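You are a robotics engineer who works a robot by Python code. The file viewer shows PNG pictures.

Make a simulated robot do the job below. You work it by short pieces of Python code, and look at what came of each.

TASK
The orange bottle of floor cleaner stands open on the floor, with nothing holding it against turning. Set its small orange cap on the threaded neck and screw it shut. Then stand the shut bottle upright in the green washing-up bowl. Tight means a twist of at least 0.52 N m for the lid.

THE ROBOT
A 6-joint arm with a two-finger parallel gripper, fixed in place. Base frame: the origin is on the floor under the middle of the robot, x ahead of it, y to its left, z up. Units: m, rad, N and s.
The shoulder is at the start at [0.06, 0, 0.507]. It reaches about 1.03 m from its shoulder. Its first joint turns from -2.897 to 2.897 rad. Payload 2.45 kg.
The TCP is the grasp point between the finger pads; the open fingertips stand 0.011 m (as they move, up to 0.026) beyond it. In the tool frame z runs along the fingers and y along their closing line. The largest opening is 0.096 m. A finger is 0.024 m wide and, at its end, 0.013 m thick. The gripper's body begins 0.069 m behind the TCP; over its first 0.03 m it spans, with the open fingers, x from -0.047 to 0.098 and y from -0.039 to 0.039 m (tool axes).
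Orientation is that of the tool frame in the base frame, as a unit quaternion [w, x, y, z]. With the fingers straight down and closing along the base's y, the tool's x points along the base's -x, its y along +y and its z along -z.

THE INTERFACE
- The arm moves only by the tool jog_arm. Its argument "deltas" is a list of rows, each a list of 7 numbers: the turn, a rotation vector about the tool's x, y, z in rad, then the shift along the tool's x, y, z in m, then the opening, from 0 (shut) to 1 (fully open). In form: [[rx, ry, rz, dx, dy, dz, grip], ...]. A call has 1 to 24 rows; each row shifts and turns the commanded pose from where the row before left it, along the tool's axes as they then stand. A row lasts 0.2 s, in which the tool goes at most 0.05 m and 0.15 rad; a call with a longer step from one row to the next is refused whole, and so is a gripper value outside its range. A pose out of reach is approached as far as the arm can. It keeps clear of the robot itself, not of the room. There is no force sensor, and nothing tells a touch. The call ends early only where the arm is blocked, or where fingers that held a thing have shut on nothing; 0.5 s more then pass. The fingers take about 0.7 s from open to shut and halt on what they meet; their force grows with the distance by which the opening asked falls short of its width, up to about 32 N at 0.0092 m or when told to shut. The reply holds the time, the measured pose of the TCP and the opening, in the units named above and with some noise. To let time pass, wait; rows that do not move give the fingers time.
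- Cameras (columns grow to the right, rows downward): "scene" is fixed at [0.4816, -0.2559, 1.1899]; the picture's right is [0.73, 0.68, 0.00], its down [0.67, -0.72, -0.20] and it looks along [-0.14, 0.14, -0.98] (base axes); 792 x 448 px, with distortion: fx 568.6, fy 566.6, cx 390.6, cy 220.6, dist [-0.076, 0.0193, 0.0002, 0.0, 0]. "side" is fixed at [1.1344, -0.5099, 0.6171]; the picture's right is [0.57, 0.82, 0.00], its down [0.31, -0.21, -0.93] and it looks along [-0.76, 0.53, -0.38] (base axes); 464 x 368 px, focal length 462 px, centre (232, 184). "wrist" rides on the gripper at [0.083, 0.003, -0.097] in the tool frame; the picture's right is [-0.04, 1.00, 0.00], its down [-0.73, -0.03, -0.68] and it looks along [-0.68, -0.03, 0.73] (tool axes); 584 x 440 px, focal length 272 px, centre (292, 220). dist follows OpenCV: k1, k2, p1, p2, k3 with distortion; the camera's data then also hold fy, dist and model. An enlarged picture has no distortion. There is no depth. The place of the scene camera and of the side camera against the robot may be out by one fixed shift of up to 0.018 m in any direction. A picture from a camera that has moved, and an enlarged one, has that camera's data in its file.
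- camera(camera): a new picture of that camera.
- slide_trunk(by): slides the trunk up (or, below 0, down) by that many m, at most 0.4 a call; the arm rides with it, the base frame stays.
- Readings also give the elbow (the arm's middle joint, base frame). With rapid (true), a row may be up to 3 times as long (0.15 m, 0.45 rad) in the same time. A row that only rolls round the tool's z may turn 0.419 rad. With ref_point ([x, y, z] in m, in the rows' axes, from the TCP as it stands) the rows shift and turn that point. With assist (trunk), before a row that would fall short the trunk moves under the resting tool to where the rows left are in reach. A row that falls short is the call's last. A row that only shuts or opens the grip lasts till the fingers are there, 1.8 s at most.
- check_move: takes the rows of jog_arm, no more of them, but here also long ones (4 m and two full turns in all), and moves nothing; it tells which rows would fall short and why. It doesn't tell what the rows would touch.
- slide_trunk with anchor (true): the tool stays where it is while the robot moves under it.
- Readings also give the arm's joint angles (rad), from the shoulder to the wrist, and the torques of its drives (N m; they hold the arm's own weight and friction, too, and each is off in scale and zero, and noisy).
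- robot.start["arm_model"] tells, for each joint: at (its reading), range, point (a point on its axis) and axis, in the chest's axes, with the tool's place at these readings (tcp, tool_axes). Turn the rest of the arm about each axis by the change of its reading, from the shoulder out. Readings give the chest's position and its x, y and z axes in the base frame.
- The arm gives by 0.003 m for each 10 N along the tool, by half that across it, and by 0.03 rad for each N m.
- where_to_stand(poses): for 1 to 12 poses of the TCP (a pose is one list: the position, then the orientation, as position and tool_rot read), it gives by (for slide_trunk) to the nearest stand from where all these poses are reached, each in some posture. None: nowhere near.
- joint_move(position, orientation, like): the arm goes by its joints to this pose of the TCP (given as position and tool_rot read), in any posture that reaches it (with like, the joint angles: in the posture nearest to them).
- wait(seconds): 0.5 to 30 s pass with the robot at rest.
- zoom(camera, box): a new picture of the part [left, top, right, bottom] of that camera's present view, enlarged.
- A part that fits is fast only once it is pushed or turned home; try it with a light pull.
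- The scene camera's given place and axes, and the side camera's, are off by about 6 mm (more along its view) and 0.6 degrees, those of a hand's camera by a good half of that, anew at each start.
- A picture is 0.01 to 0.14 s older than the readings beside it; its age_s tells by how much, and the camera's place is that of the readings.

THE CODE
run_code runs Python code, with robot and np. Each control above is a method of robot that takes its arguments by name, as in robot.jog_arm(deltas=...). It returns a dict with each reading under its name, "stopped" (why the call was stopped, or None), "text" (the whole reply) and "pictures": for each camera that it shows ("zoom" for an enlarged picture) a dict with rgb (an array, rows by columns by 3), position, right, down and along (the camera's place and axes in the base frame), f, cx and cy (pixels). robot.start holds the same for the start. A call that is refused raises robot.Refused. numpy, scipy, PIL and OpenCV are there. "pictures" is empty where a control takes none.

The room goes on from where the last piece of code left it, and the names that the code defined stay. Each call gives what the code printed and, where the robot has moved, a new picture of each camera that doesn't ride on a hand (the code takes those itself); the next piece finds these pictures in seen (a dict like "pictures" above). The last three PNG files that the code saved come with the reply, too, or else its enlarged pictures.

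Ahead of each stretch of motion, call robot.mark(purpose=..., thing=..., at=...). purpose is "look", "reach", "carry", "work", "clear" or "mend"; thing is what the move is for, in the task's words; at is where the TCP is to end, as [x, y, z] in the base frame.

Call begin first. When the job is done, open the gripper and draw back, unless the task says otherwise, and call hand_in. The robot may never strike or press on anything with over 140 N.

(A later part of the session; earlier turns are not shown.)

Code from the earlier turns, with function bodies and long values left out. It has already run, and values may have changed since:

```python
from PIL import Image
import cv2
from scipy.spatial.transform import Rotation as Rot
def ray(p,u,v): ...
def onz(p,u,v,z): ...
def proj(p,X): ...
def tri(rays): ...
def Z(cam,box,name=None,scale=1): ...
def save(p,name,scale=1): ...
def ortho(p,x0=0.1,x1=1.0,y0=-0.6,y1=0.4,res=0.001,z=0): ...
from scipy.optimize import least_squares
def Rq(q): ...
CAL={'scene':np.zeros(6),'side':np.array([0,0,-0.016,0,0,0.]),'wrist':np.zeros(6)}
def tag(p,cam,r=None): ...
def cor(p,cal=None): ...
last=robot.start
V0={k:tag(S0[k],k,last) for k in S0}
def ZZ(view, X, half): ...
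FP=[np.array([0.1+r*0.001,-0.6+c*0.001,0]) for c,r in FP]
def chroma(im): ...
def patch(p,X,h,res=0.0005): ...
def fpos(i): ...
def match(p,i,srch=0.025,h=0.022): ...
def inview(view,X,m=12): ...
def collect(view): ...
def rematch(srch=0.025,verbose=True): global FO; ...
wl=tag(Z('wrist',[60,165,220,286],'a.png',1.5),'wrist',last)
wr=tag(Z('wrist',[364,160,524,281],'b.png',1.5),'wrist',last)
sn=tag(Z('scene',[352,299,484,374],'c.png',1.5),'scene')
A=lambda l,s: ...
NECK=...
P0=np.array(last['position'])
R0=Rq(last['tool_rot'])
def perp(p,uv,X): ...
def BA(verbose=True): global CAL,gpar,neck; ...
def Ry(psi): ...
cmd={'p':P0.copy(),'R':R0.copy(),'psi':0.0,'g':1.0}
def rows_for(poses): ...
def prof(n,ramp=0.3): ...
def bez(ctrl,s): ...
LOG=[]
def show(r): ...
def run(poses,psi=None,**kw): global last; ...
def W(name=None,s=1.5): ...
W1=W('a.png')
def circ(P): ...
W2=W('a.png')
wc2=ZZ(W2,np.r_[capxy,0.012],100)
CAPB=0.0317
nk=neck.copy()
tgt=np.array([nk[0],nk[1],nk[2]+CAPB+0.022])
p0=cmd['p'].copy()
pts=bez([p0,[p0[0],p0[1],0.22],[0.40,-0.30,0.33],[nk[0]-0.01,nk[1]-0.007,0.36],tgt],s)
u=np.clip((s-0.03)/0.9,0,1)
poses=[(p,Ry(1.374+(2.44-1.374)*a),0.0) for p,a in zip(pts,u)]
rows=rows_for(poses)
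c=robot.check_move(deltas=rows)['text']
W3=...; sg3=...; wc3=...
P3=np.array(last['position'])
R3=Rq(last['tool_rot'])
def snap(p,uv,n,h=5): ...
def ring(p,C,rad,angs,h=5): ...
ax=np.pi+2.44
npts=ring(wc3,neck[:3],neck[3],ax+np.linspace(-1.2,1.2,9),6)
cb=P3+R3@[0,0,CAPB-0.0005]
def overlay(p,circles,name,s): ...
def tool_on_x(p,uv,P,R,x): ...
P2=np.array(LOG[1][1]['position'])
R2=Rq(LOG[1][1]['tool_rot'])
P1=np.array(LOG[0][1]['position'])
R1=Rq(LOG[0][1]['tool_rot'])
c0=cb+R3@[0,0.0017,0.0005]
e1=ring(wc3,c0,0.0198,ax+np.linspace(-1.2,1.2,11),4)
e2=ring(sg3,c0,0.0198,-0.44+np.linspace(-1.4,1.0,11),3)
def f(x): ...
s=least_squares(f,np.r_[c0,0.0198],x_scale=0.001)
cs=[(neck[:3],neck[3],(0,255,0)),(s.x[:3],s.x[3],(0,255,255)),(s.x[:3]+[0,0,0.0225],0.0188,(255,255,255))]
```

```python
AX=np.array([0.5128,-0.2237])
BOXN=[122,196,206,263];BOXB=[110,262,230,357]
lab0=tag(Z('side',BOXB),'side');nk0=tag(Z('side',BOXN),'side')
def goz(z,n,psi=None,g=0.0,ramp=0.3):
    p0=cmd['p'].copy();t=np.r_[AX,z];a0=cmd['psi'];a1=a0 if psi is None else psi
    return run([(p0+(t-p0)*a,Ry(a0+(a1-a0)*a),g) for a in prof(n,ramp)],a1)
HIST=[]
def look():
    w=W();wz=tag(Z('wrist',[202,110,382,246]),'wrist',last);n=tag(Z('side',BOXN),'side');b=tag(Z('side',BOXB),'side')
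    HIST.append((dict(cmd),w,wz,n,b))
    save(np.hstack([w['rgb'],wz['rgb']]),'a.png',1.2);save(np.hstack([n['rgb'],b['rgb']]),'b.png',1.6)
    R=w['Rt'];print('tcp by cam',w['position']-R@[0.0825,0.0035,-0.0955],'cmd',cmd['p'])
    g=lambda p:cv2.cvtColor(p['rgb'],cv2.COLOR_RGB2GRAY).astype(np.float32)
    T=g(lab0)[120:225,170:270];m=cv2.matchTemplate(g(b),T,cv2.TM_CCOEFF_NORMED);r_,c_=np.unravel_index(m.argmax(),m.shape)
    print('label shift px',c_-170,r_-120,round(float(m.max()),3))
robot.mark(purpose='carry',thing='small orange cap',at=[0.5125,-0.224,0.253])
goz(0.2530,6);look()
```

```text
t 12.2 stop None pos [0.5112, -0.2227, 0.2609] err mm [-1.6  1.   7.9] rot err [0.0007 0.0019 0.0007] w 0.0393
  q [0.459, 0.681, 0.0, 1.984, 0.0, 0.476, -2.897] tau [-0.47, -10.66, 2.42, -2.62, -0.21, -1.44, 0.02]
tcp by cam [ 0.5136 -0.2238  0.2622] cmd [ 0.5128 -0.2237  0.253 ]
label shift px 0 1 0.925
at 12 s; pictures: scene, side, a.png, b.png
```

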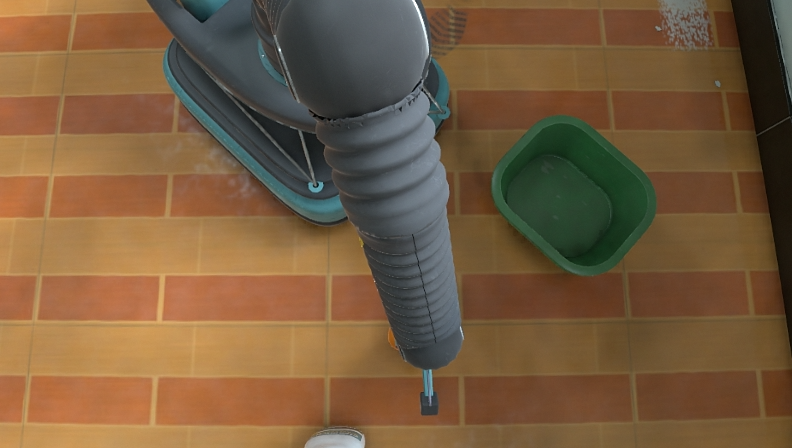

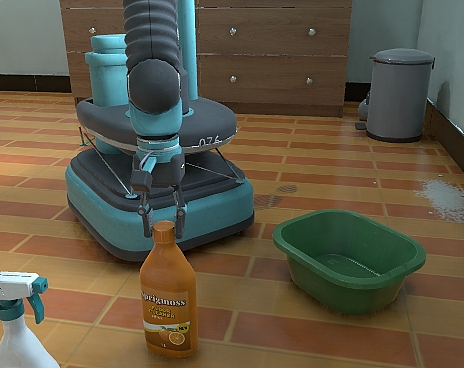

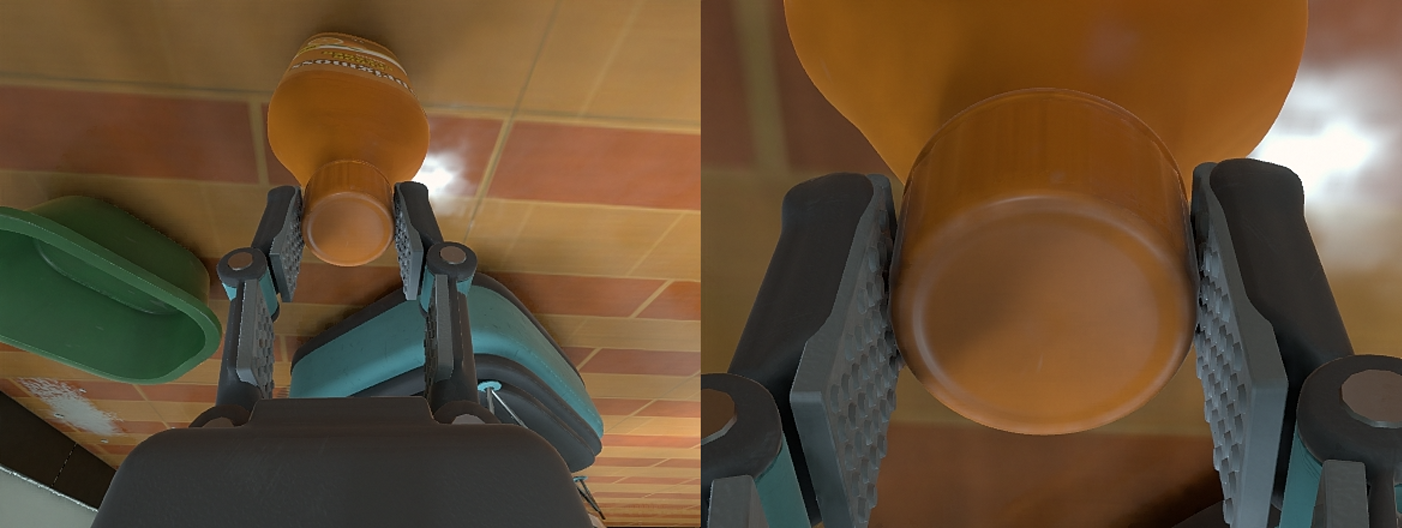

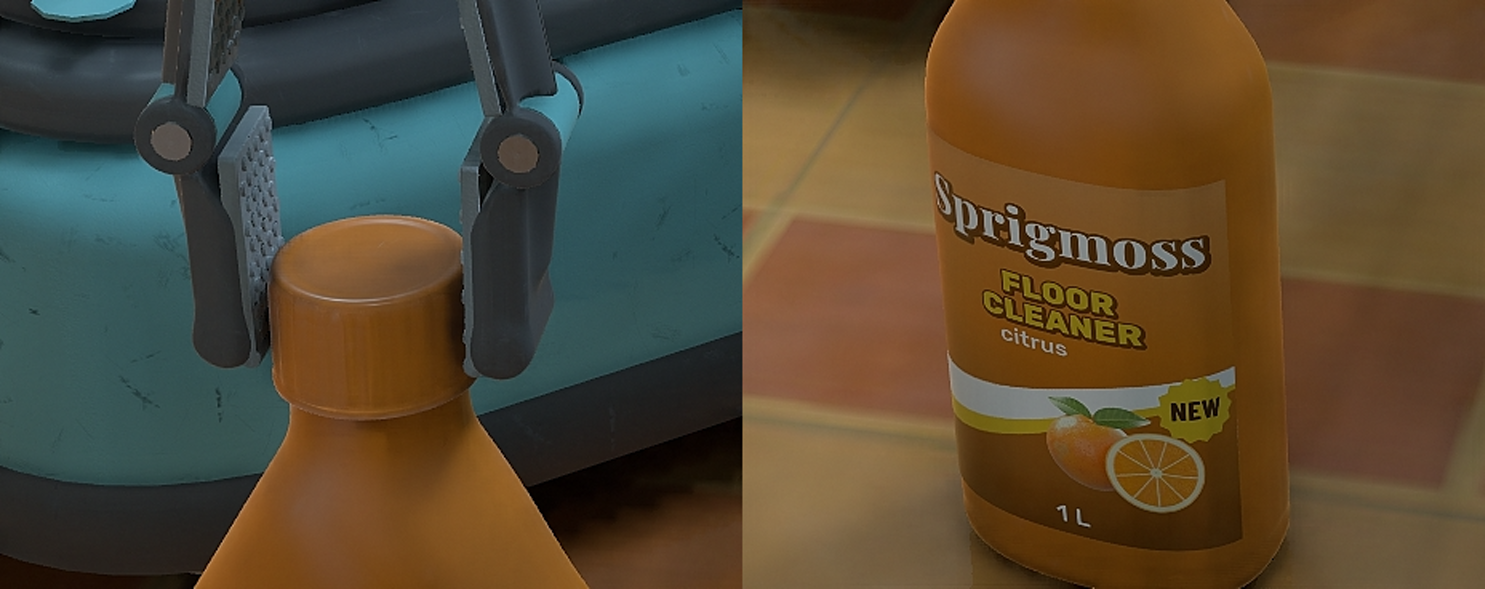

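```python
def capfit(z0,name=None):
    c,w,wz,n,b=HIST[-1]
    x=np.r_[neck[0],neck[1],z0,0.0199];axx=np.pi+c['psi']
    # side only: x along view fixed on the neck axis
    v=np.array([np.cos(-0.44),np.sin(-0.44),0]);l=np.array([-v[1],v[0],0])
    C=x[:3].copy()
    for it in range(2):
        et=ring(n,C+[0,0,0.0225],0.0188,np.pi-0.44+np.linspace(-0.5,0.5,7),6)
        dz=least_squares(lambda d:[np.linalg.norm(onz(cor(n),*uv,C[2]+0.0225+d[0])[:2]-C[:2])-0.0188 for uv in et],[0.],x_scale=0.001).x[0]
        C[2]+=dz
    print('cap bottom z by top edge',C[2])
    if name: overlay(n,[(neck[:3],neck[3],(0,255,0)),(C,0.0199,(0,255,255)),(C+[0,0,0.0225],0.0188,(255,255,255))],name,2)
    return C
C4=capfit(0.2295,'a.png')
save(((nk0['rgb'].astype(int)+HIST[-1][3]['rgb'])//2).astype(np.uint8),'b.png',2)
```

```text
cap bottom z by top edge 0.23054398008203533
at 12 s; pictures: a.png, b.png
```

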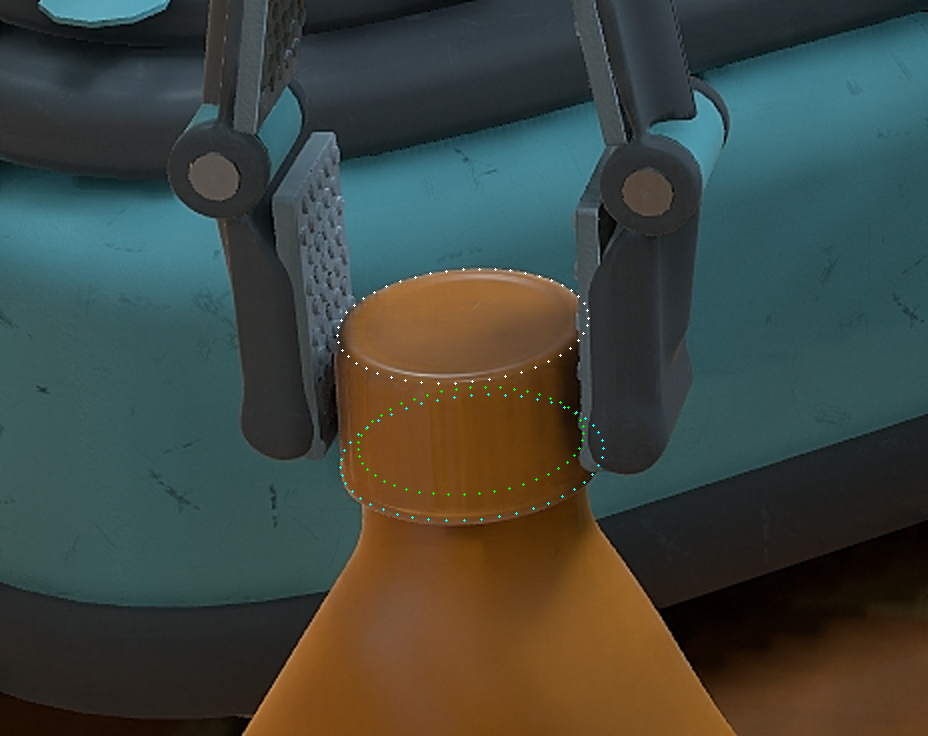

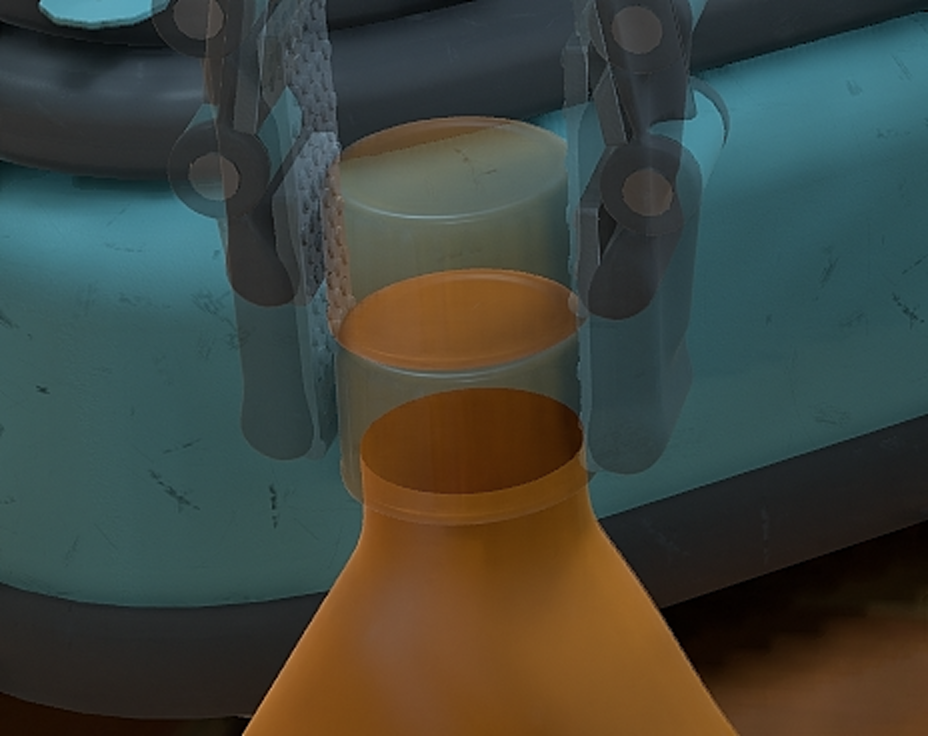

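```python
_rf=rows_for
def rows_for(poses): return [[round(a,7)+0.0 for a in r] for r in _rf(poses)]
robot.mark(purpose='work',thing='small orange cap',at=[0.5125,-0.224,0.259])
goz(0.2530,16,2.44-np.pi,ramp=0.2);look();C5=capfit(0.2295,'c.png')
```

```text
t 15.8 stop None pos [0.5137, -0.2241, 0.26] err mm [ 0.9 -0.4  7. ] rot err [ 0.0051  0.0024 -0.0011] w 0.0393
  q [0.459, 0.686, 0.0, 1.979, -0.007, 0.48, 0.246] tau [0.57, -12.34, 1.97, -3.46, -0.34, -0.85, 0.1]
tcp by cam [ 0.5117 -0.2252  0.259 ] cmd [ 0.5128 -0.2237  0.253 ]
label shift px -1 1 0.949
cap bottom z by top edge 0.22860707695360122
at 16 s; pictures: scene, side, a.png, b.png, c.png
```

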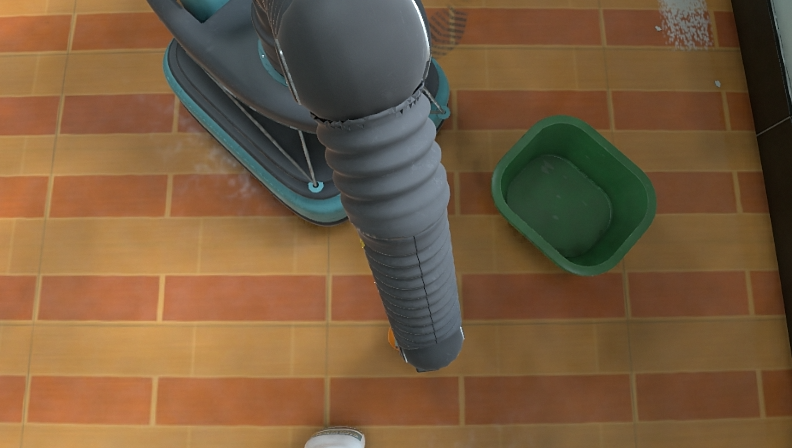

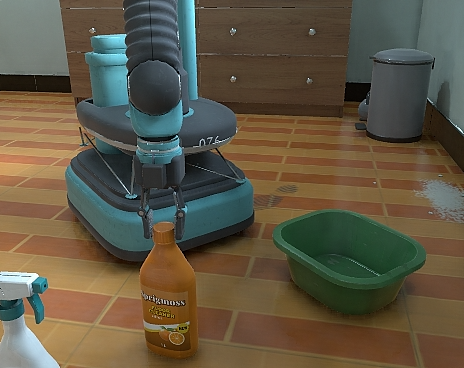

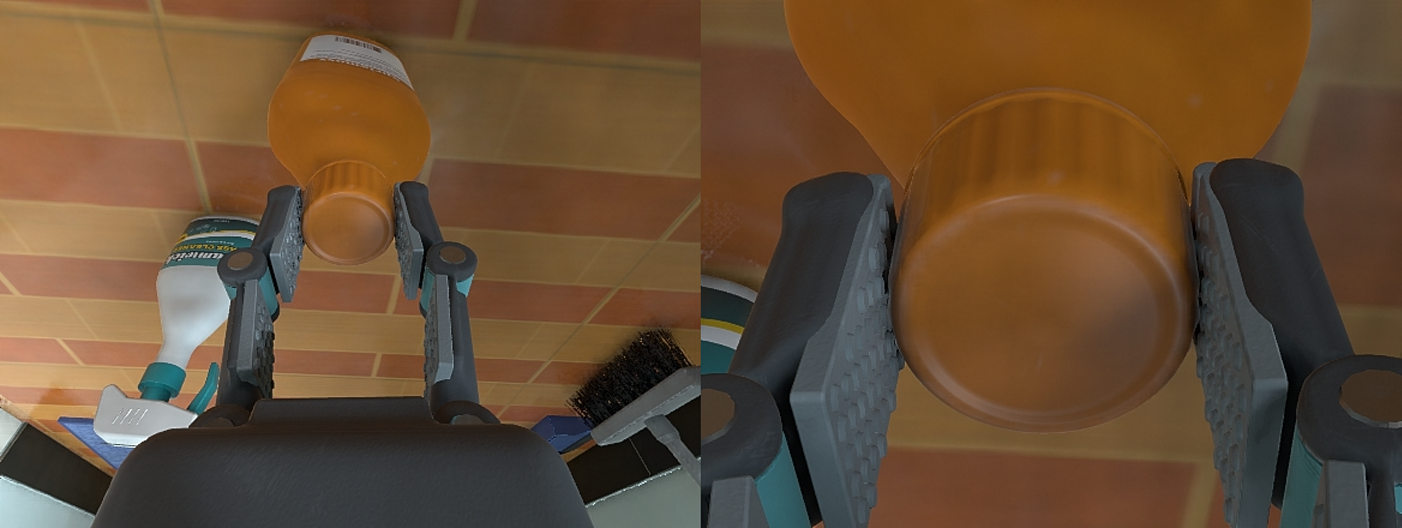

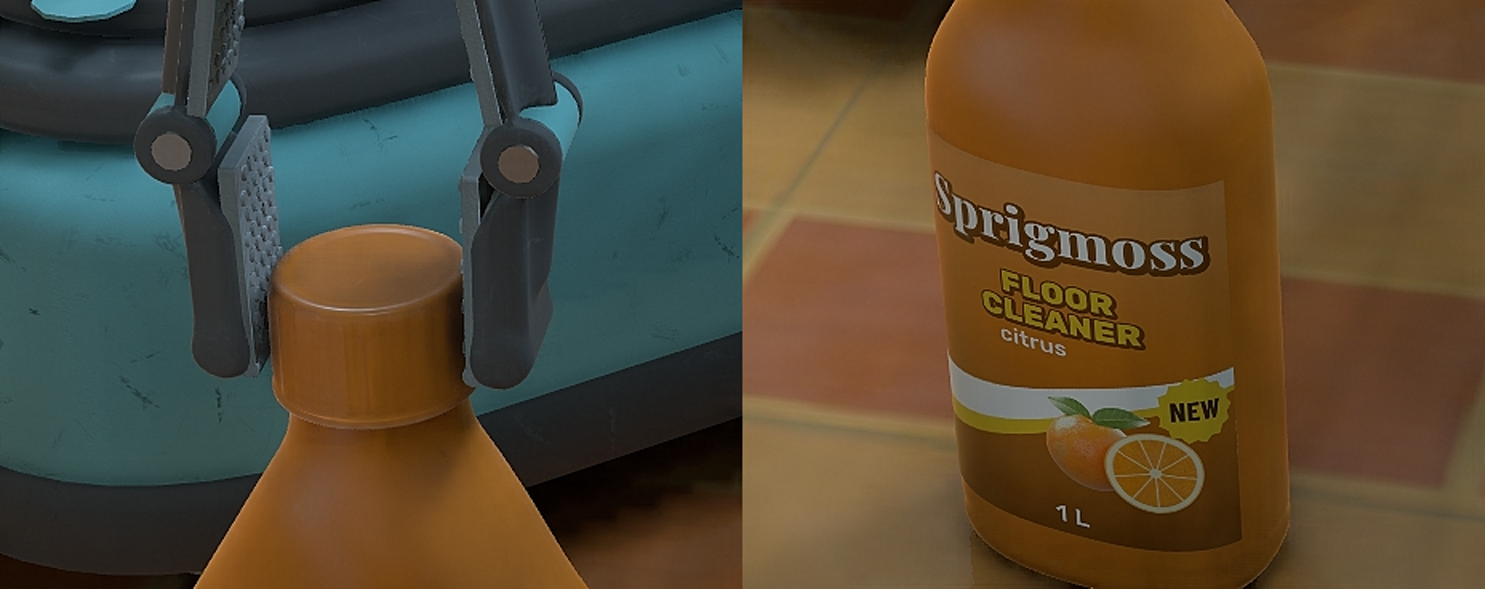

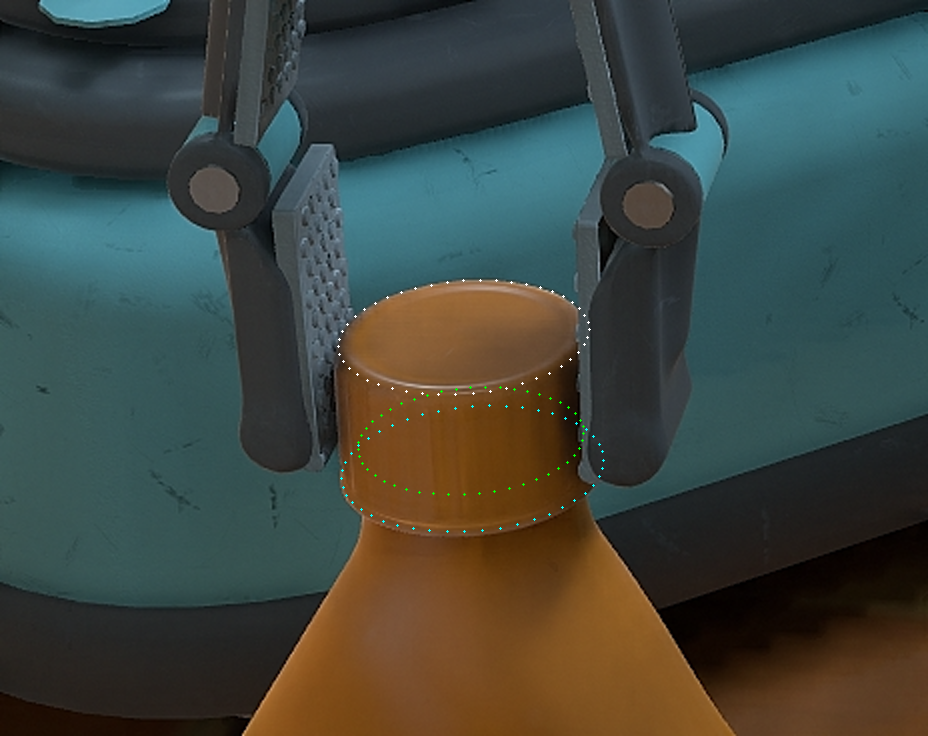

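```python
robot.mark(purpose='work',thing='small orange cap',at=[0.5125,-0.224,0.258])
goz(0.2480,13,cmd['psi']-np.pi/2,ramp=0.2);look();C6=capfit(0.2277,'c.png')
```

```text
t 18.6 stop None pos [0.5145, -0.2237, 0.2585] err mm [ 1.7  0.  10.5] rot err [ 0.0008 -0.0018 -0.0134] w 0.0393
  q [0.459, 0.689, 0.0, 1.976, -0.002, 0.48, 1.801] tau [1.19, -8.83, 2.02, -0.33, -0.12, -1.04, 0.37]
tcp by cam [ 0.5153 -0.2228  0.2587] cmd [ 0.5128 -0.2237  0.248 ]
label shift px -142 -21 0.222
cap bottom z by top edge 0.22694371888213388
at 19 s; pictures: scene, side, a.png, b.png, c.png
```

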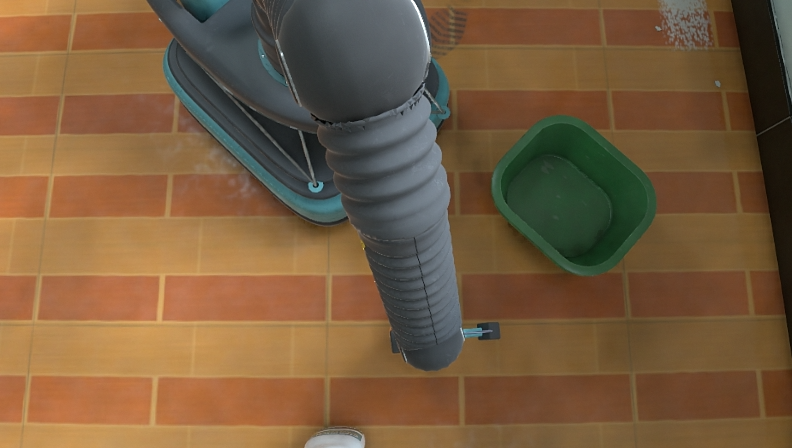

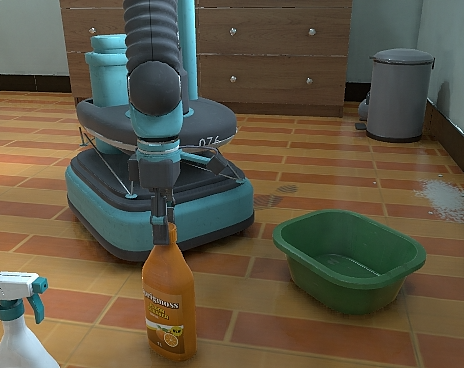

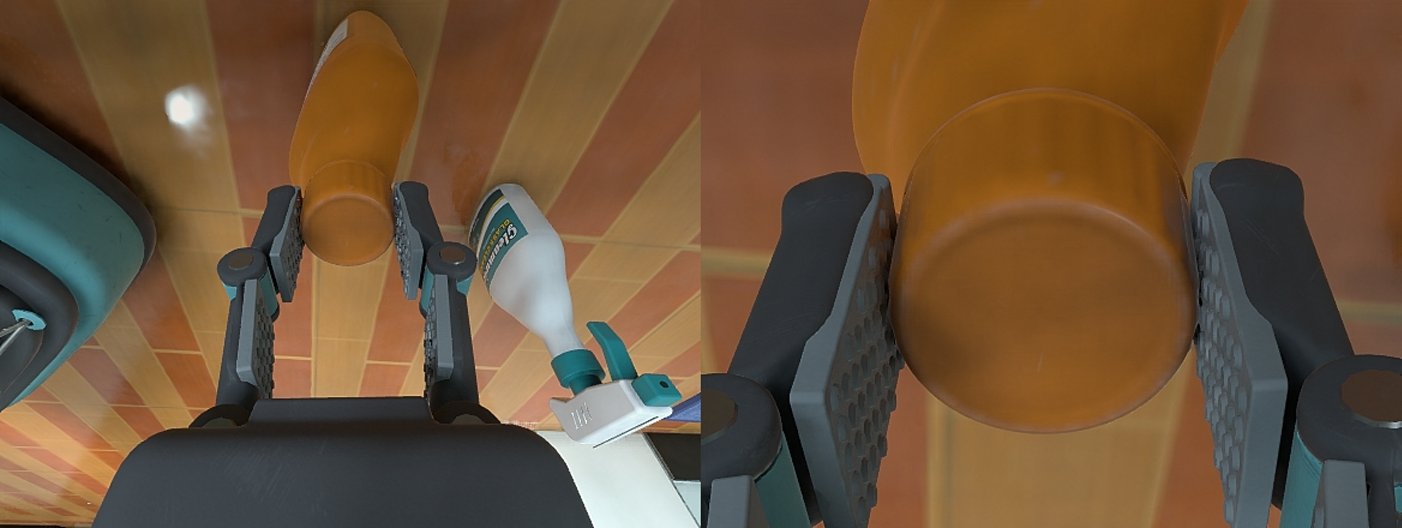

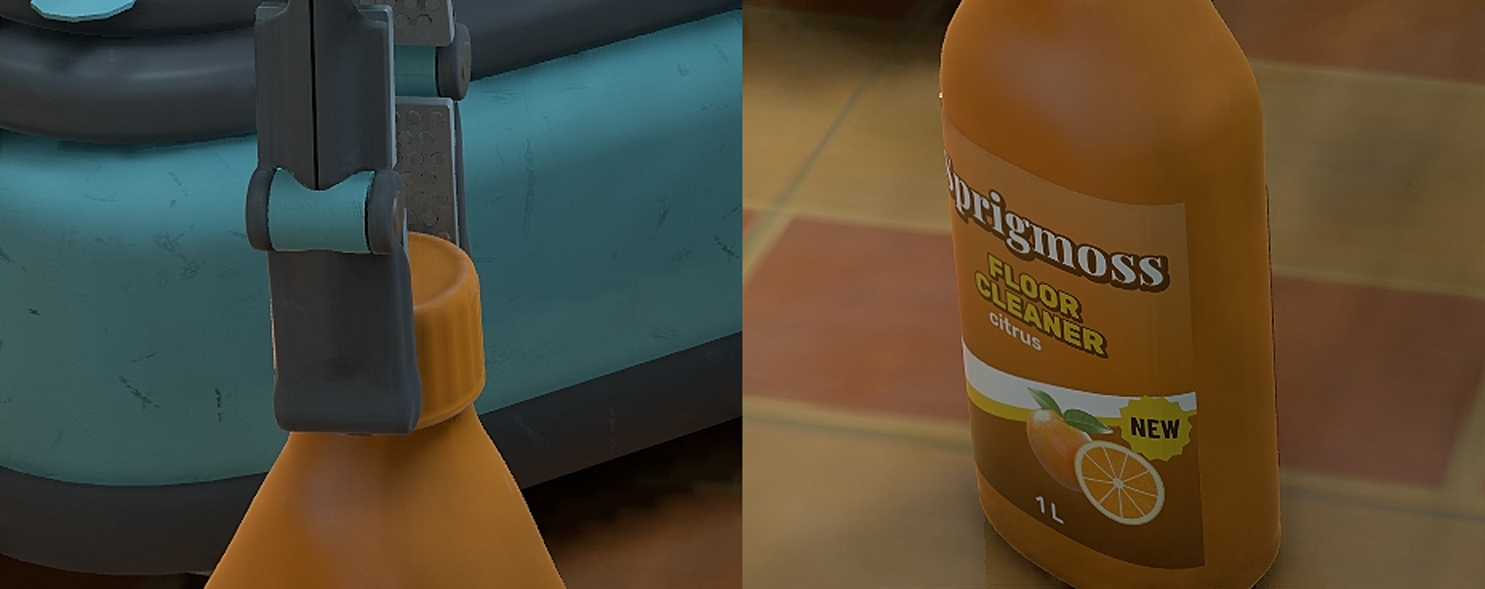

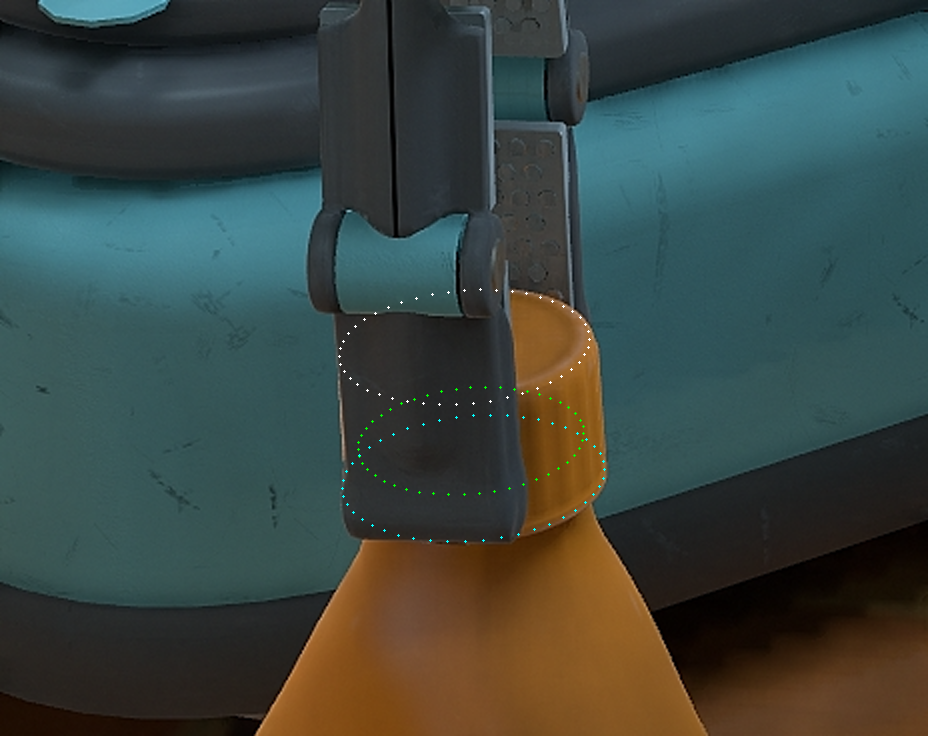

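```python
def sample(n=3):
    global last
    T=[];E=[];Q=[];D=[]
    for i in range(n+1):
        r=last if i==0 else robot.wait(seconds=0.5)
        last=r
        T.append(r['joint torques']);Q.append(r['joint angles']);E.append(Rot.from_matrix(cmd['R'].T@Rq(r['tool_rot'])).as_rotvec());D.append(np.array(r['position'])-cmd['p'])
    T,E,Q,D=map(np.array,(T,E,Q,D))
    lag=-cmd['psi']-(Q[:,0]+Q[:,6]+Q[:,4]*np.cos(Q[:,5]))
    print('tau6',T[:,6],'rotz',E[:,2],'joint lag',lag);print('mean tau',T.mean(0),'defl mm',D.mean(0)*1000)
print(robot.check_move(deltas=[[0,0,0,0,0,0,0]]).keys())
sample(3)
for c,r in LOG:
    Q=r['joint angles'];print(round(-c['psi']-(Q[0]+Q[6]+Q[4]*np.cos(Q[5])),4),r['joint torques'])
print(last['text'])
```

```text
dict_keys(['stopped', 'text', 'every row is in reach', 'pictures'])
tau6 [0.37 0.47 0.42 0.22] rotz [-0.0134 -0.0062 -0.0044 -0.0044] joint lag [0.0142 0.0072 0.006  0.0032]
mean tau [ 0.9825 -9.0175  1.9325  0.0525 -0.2575 -0.9575  0.37  ] defl mm [ 1.825 -0.075 10.5  ]
-0.006 [-0.31, -18.53, 1.78, -0.07, -0.3, -0.51, 0.25]
-0.004 [-0.81, -18.79, 2.57, -0.35, -0.17, -0.36, 0.1]
-0.0016 [-0.87, -18.0, 2.38, -6.34, -0.22, -0.24, 0.06]
-0.002 [-0.47, -10.66, 2.42, -2.62, -0.21, -1.44, 0.02]
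0.0028 [0.57, -12.34, 1.97, -3.46, -0.34, -0.85, 0.1]
0.0142 [1.19, -8.83, 2.02, -0.33, -0.12, -1.04, 0.37]
clock: 20.1
position: [0.5147, -0.2238, 0.2585]
tool_rot: [0.0, 0.906, 0.423, 0.0]
grip_width: 0.0393
joint angles: [0.459, 0.689, 0.0, 1.976, -0.002, 0.48, 1.812]
joint torques: [1.16, -9.0, 1.2, 0.09, -0.27, -0.92, 0.22]
elbow: [0.3261, -0.1335, 0.8005]
trunk travel left (down, up): [-0.042, 0.108]
chest position: [-0.0013, 0.0003, 0.5067]
chest axes: [[1.0, 0.0, 0.0009], [0.0, 1.0, -0.0005], [-0.0009, 0.0005, 1.0]]
at 20 s; pictures: scene, side
```

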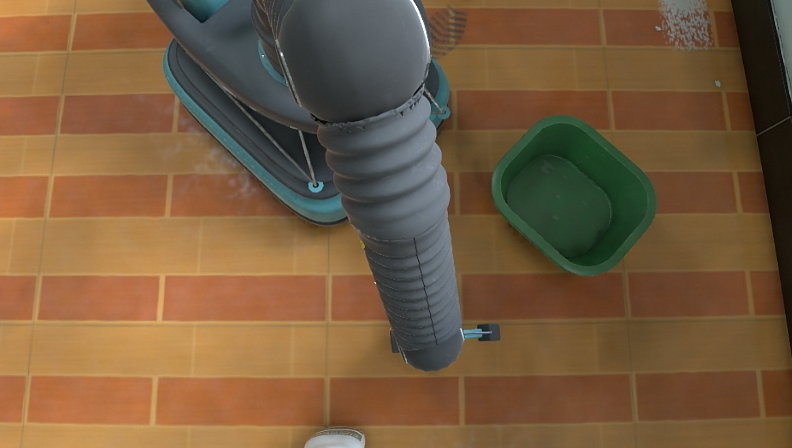

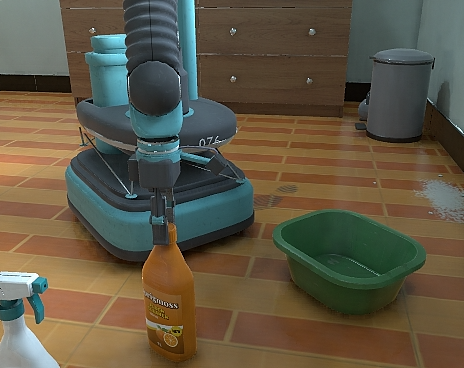

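```python
AM=robot.start['arm_model']
def FK(r):
    q=np.array(r['joint angles']);T=np.eye(4);J=[]
    for i in range(7):
        a=np.array(AM['axis'][i]);p=np.array(AM['point'][i])
        J.append((T[:3,:3]@a,T[:3,:3]@p+T[:3,3]))
        if np.linalg.norm(a)<0.5: continue
        R=Rot.from_rotvec(a/np.linalg.norm(a)*(q[i]-AM['at'][i])).as_matrix();M=np.eye(4);M[:3,:3]=R;M[:3,3]=p-R@p;T=T@M
    C=np.array(r['chest axes']).T
    loc=T[:3,:3]@np.array(AM['tcp'])+T[:3,3]
    return np.array(r['chest position'])+C@loc,C@T[:3,:3]@np.array(AM['tool_axes']).T,loc,J
for c,r in LOG+[(cmd,last)]:
    p,R,loc,J=FK(r);print((p-c['p'])*1000,R[:,2],loc)
look()
def handpose(w,ids=None):
    obs=[]
    for i in range(len(FP)):
        if inview(w,fpos(i)):
            dep=np.linalg.norm(fpos(i)-w['position']);p=ZZ(w,fpos(i),min(200,max(45,w['f']*0.11/dep)))
            uv,s=match(p,i,0.012)
            if s>0.9: obs.append((i,p,uv))
    print([o[0] for o in obs]);return obs
obs=handpose(HIST[-1][1])
for i,p,uv in obs: print(i,(onz(cor(p),*uv,0)-fpos(i))*1000)
scn=tag(Z('scene',[370,295,510,374],'c.png',1.5),'scene')
```

```text
[-2.4104 -0.1196 -0.6973] [ 0.0005  0.0012 -1.    ] [ 0.324  -0.3529 -0.4323]
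[-1.9281  0.2622 -0.0448] [-0.0018  0.0032 -1.    ] [ 0.3252 -0.3532 -0.4751]
[-1.3288 -0.2181  0.3246] [ 0.0038 -0.0001 -1.    ] [ 0.5123 -0.2243 -0.219 ]
[-1.1846  0.1085  8.2356] [ 0.0014 -0.0006 -1.    ] [ 0.5126 -0.2237 -0.2464]
[-0.9366 -0.7054  6.1937] [-0.0039 -0.0017 -1.    ] [ 0.5128 -0.2246 -0.2478]
[-0.0388 -0.6898 10.6592] [-0.0025  0.0002 -1.    ] [ 0.5139 -0.2245 -0.2487]
[-0.0162 -0.6385 10.5592] [-0.0025  0.0002 -1.    ] [ 0.5139 -0.2245 -0.2487]
tcp by cam [ 0.5145 -0.224   0.2594] cmd [ 0.5128 -0.2237  0.248 ]
label shift px -143 -21 0.221
[0]
0 [-0.6861  3.5256  0.    ]
at 20 s; pictures: a.png, b.png, c.png
```

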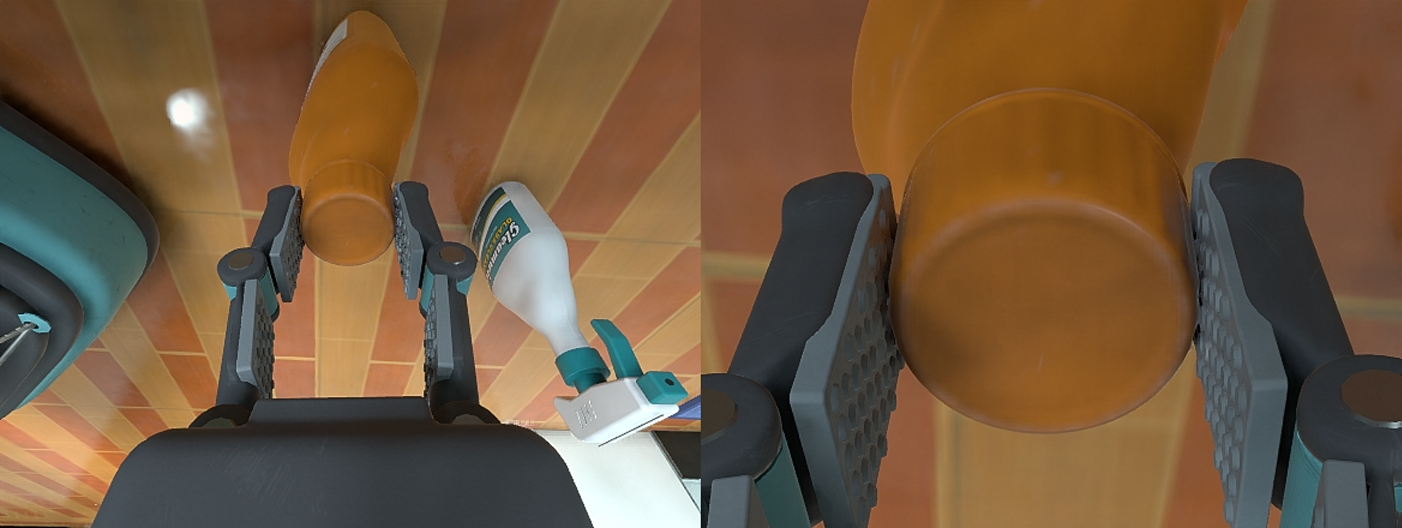

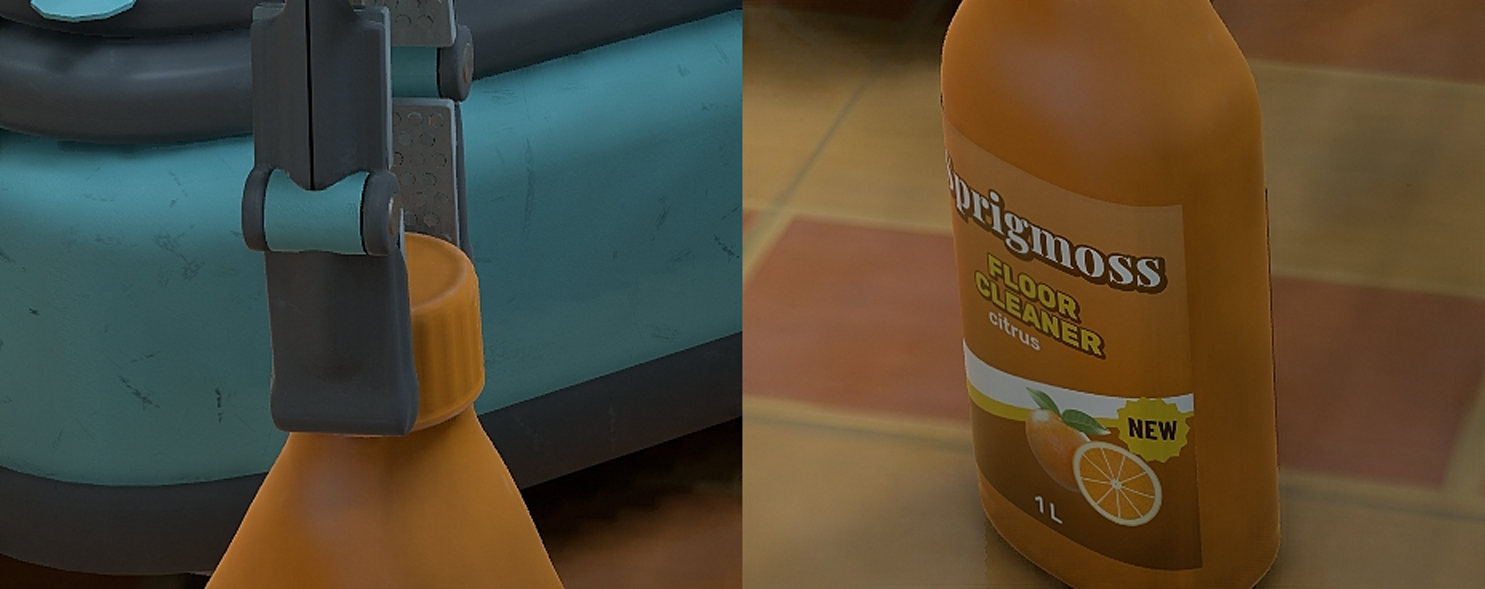

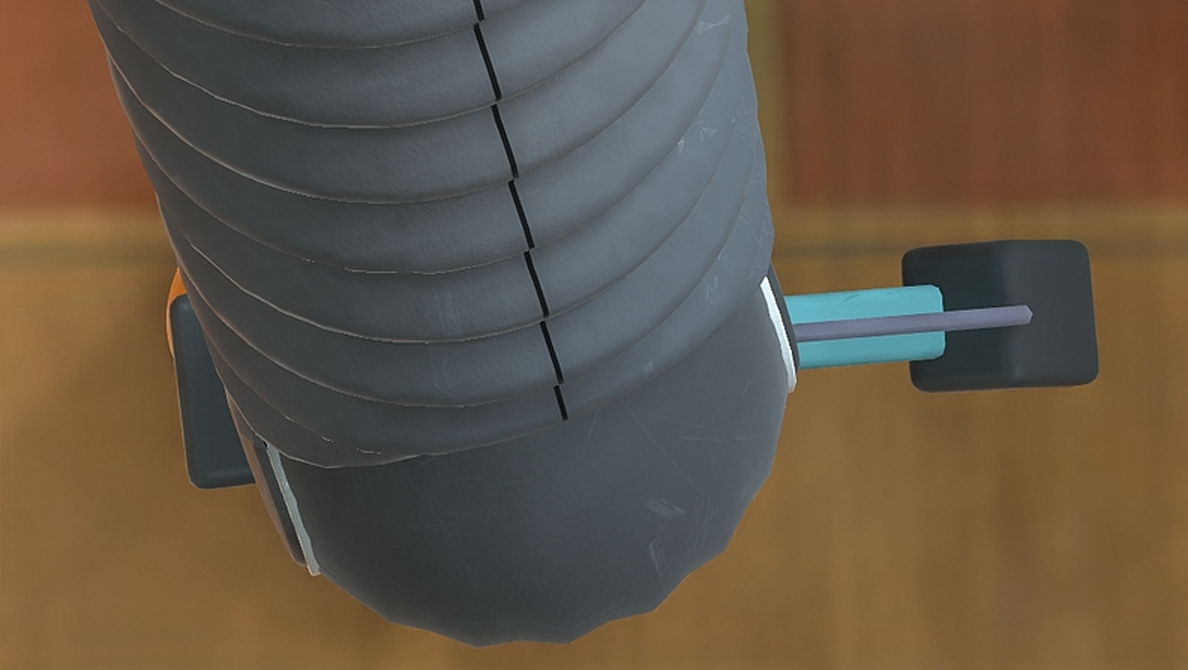

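```python
RAD=np.array([0.897,-0.443])
def press_turn(z,inward,dpsi,n1=4,n2=5):
    p0=cmd['p'].copy();t=np.r_[AX-RAD*inward,z];a0=cmd['psi']
    poses=[(p0+(t-p0)*a,Ry(a0),0.0) for a in prof(n1)]+[(t,Ry(a0-dpsi*a),0.0) for a in prof(n2,0.2)]
    return run(poses,a0-dpsi)
def rep():
    Q=last['joint angles'];p,R,loc,J=FK(last)
    print('lag',-cmd['psi']-(Q[0]+Q[6]+Q[4]*np.cos(Q[5])),'FK',p,R[:,2],'chest',last['chest axes'][2])
robot.mark(purpose='work',thing='small orange cap',at=[0.5125,-0.224,0.258])
press_turn(0.2375,0.0022,0.25);rep();look();print(last['text'])
```

```text
t 22.2 stop None pos [0.5122, -0.2254, 0.2495] err mm [ 1.4 -2.7 12. ] rot err [-0.0075  0.0039 -0.011 ] w 0.0383
  q [0.461, 0.702, 0.0, 1.988, 0.002, 0.445, 2.047] tau [-0.69, -7.32, 2.83, 2.5, 0.22, -0.34, 0.53]
lag 0.012583759053897303 FK [ 0.5106 -0.2241  0.2496] [ 0.0074 -0.0026 -1.    ] chest [-0.0011, 0.0005, 1.0]
tcp by cam [ 0.5108 -0.2246  0.2496] cmd [ 0.5108 -0.2227  0.2375]
label shift px -140 -21 0.223
clock: 22.2
position: [0.5122, -0.2254, 0.2495]
tool_rot: [0.003, 0.951, 0.31, 0.003]
grip_width: 0.0383
joint angles: [0.461, 0.702, 0.0, 1.988, 0.002, 0.445, 2.047]
joint torques: [-0.69, -7.32, 2.83, 2.5, 0.22, -0.34, 0.53]
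elbow: [0.3265, -0.1319, 0.7979]
joints allow a turn about the tool's z of: [0.873, -5.061]
trunk travel left (down, up): [-0.042, 0.108]
chest position: [-0.0013, 0.0003, 0.5067]
chest axes: [[1.0, -0.0002, 0.0011], [0.0002, 1.0, -0.0005], [-0.0011, 0.0005, 1.0]]
at 22 s; pictures: scene, side, a.png, b.png
```

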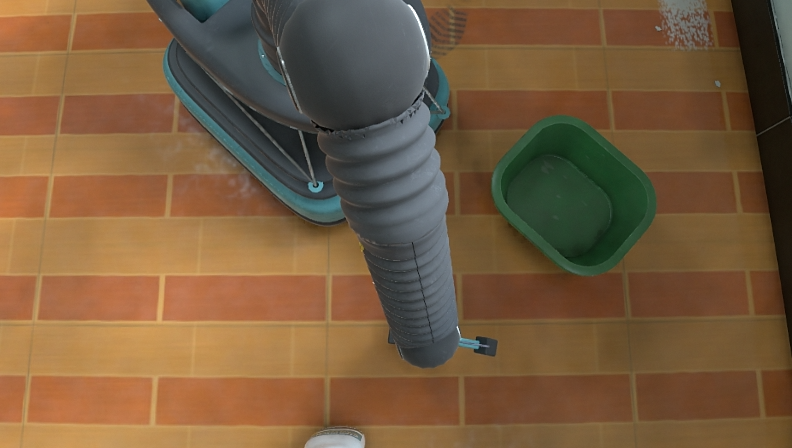

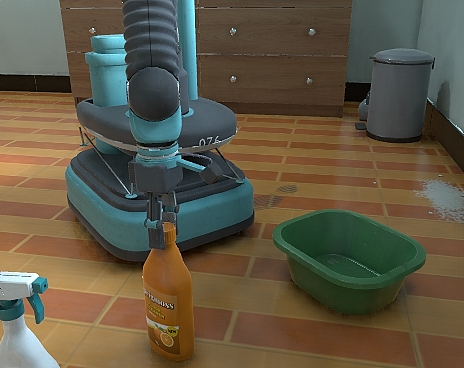

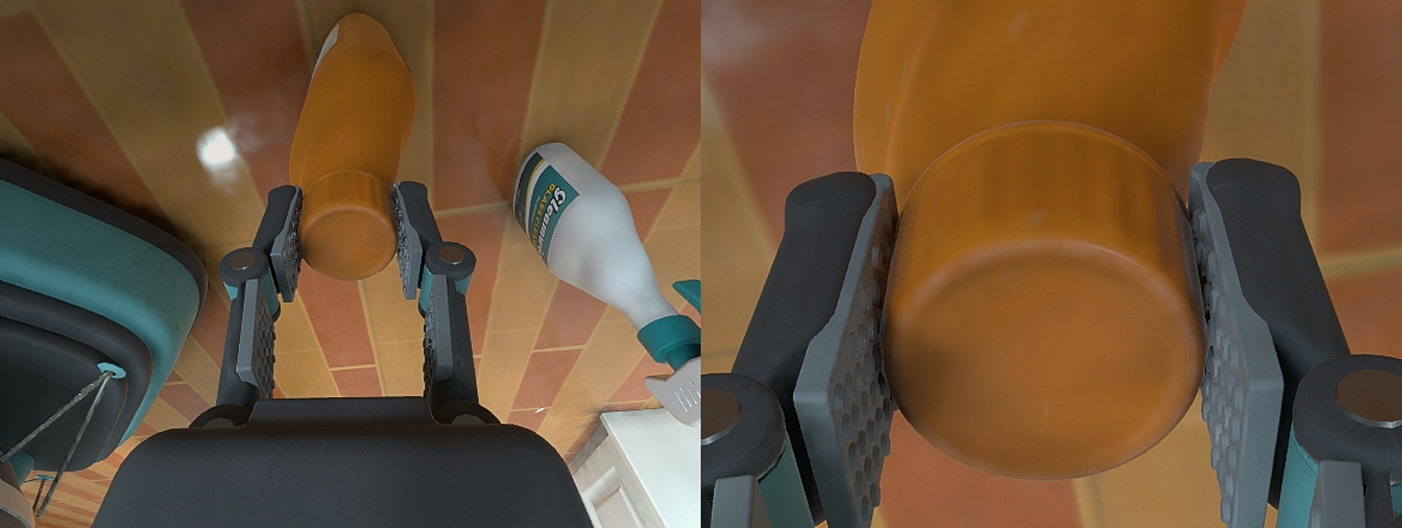

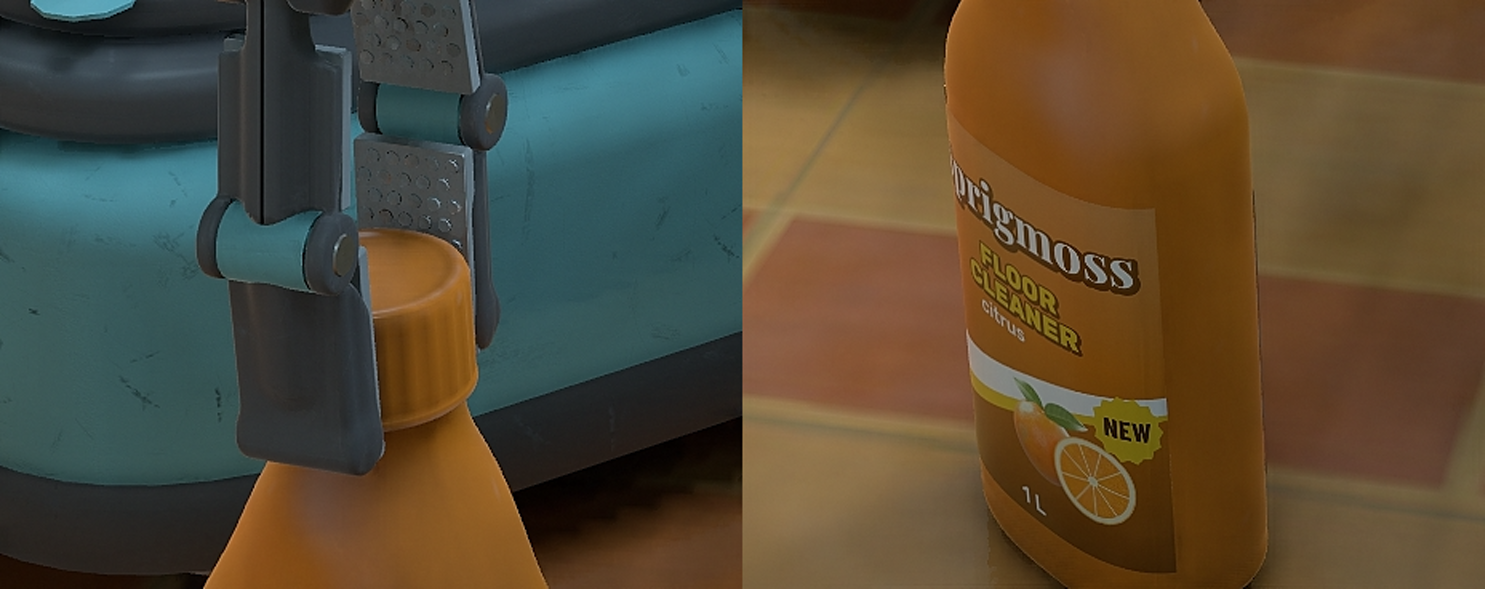

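```python
# mean hand-eye (tool frame) for pictures relative to the hand
def toolcam(p):
    q=cor(p);R=p['Rt'];o=dict(q)
    o['position']=np.array([0.0825,0.0035,-0.0953])+CAL['wrist'][:3]
    w=cor(V0['wrist'])
    for k in('right','down','along'): o[k]=R0.T@w[k]
    return o
def tortho(p,z,h=0.03,res=0.0001): return ortho(toolcam(p),-h,h,-h,h,res,z)
def enh(im):
    g=im[...,2].astype(np.float32);g=cv2.GaussianBlur(g,(0,0),1.2)-cv2.GaussianBlur(g,(0,0),12)
    return np.clip(128+g*14,0,255).astype(np.uint8)
ims=[enh(tortho(HIST[i][2],z,0.024)) for i,z in((1,0.008),(3,0.008),(4,-0.001))]
save(np.hstack(ims),'a.png')
ims=[tortho(HIST[i][1],z-0.155,0.07,0.0003) for i,z in((1,0.260),(3,0.2586),(4,0.2496))]
save(np.hstack(ims),'b.png')
save(np.hstack([HIST[i][4]['rgb'][:,90:370] for i in(1,3,4)]),'c.png',2)
```

```text
at 22 s; pictures: a.png, b.png, c.png
```

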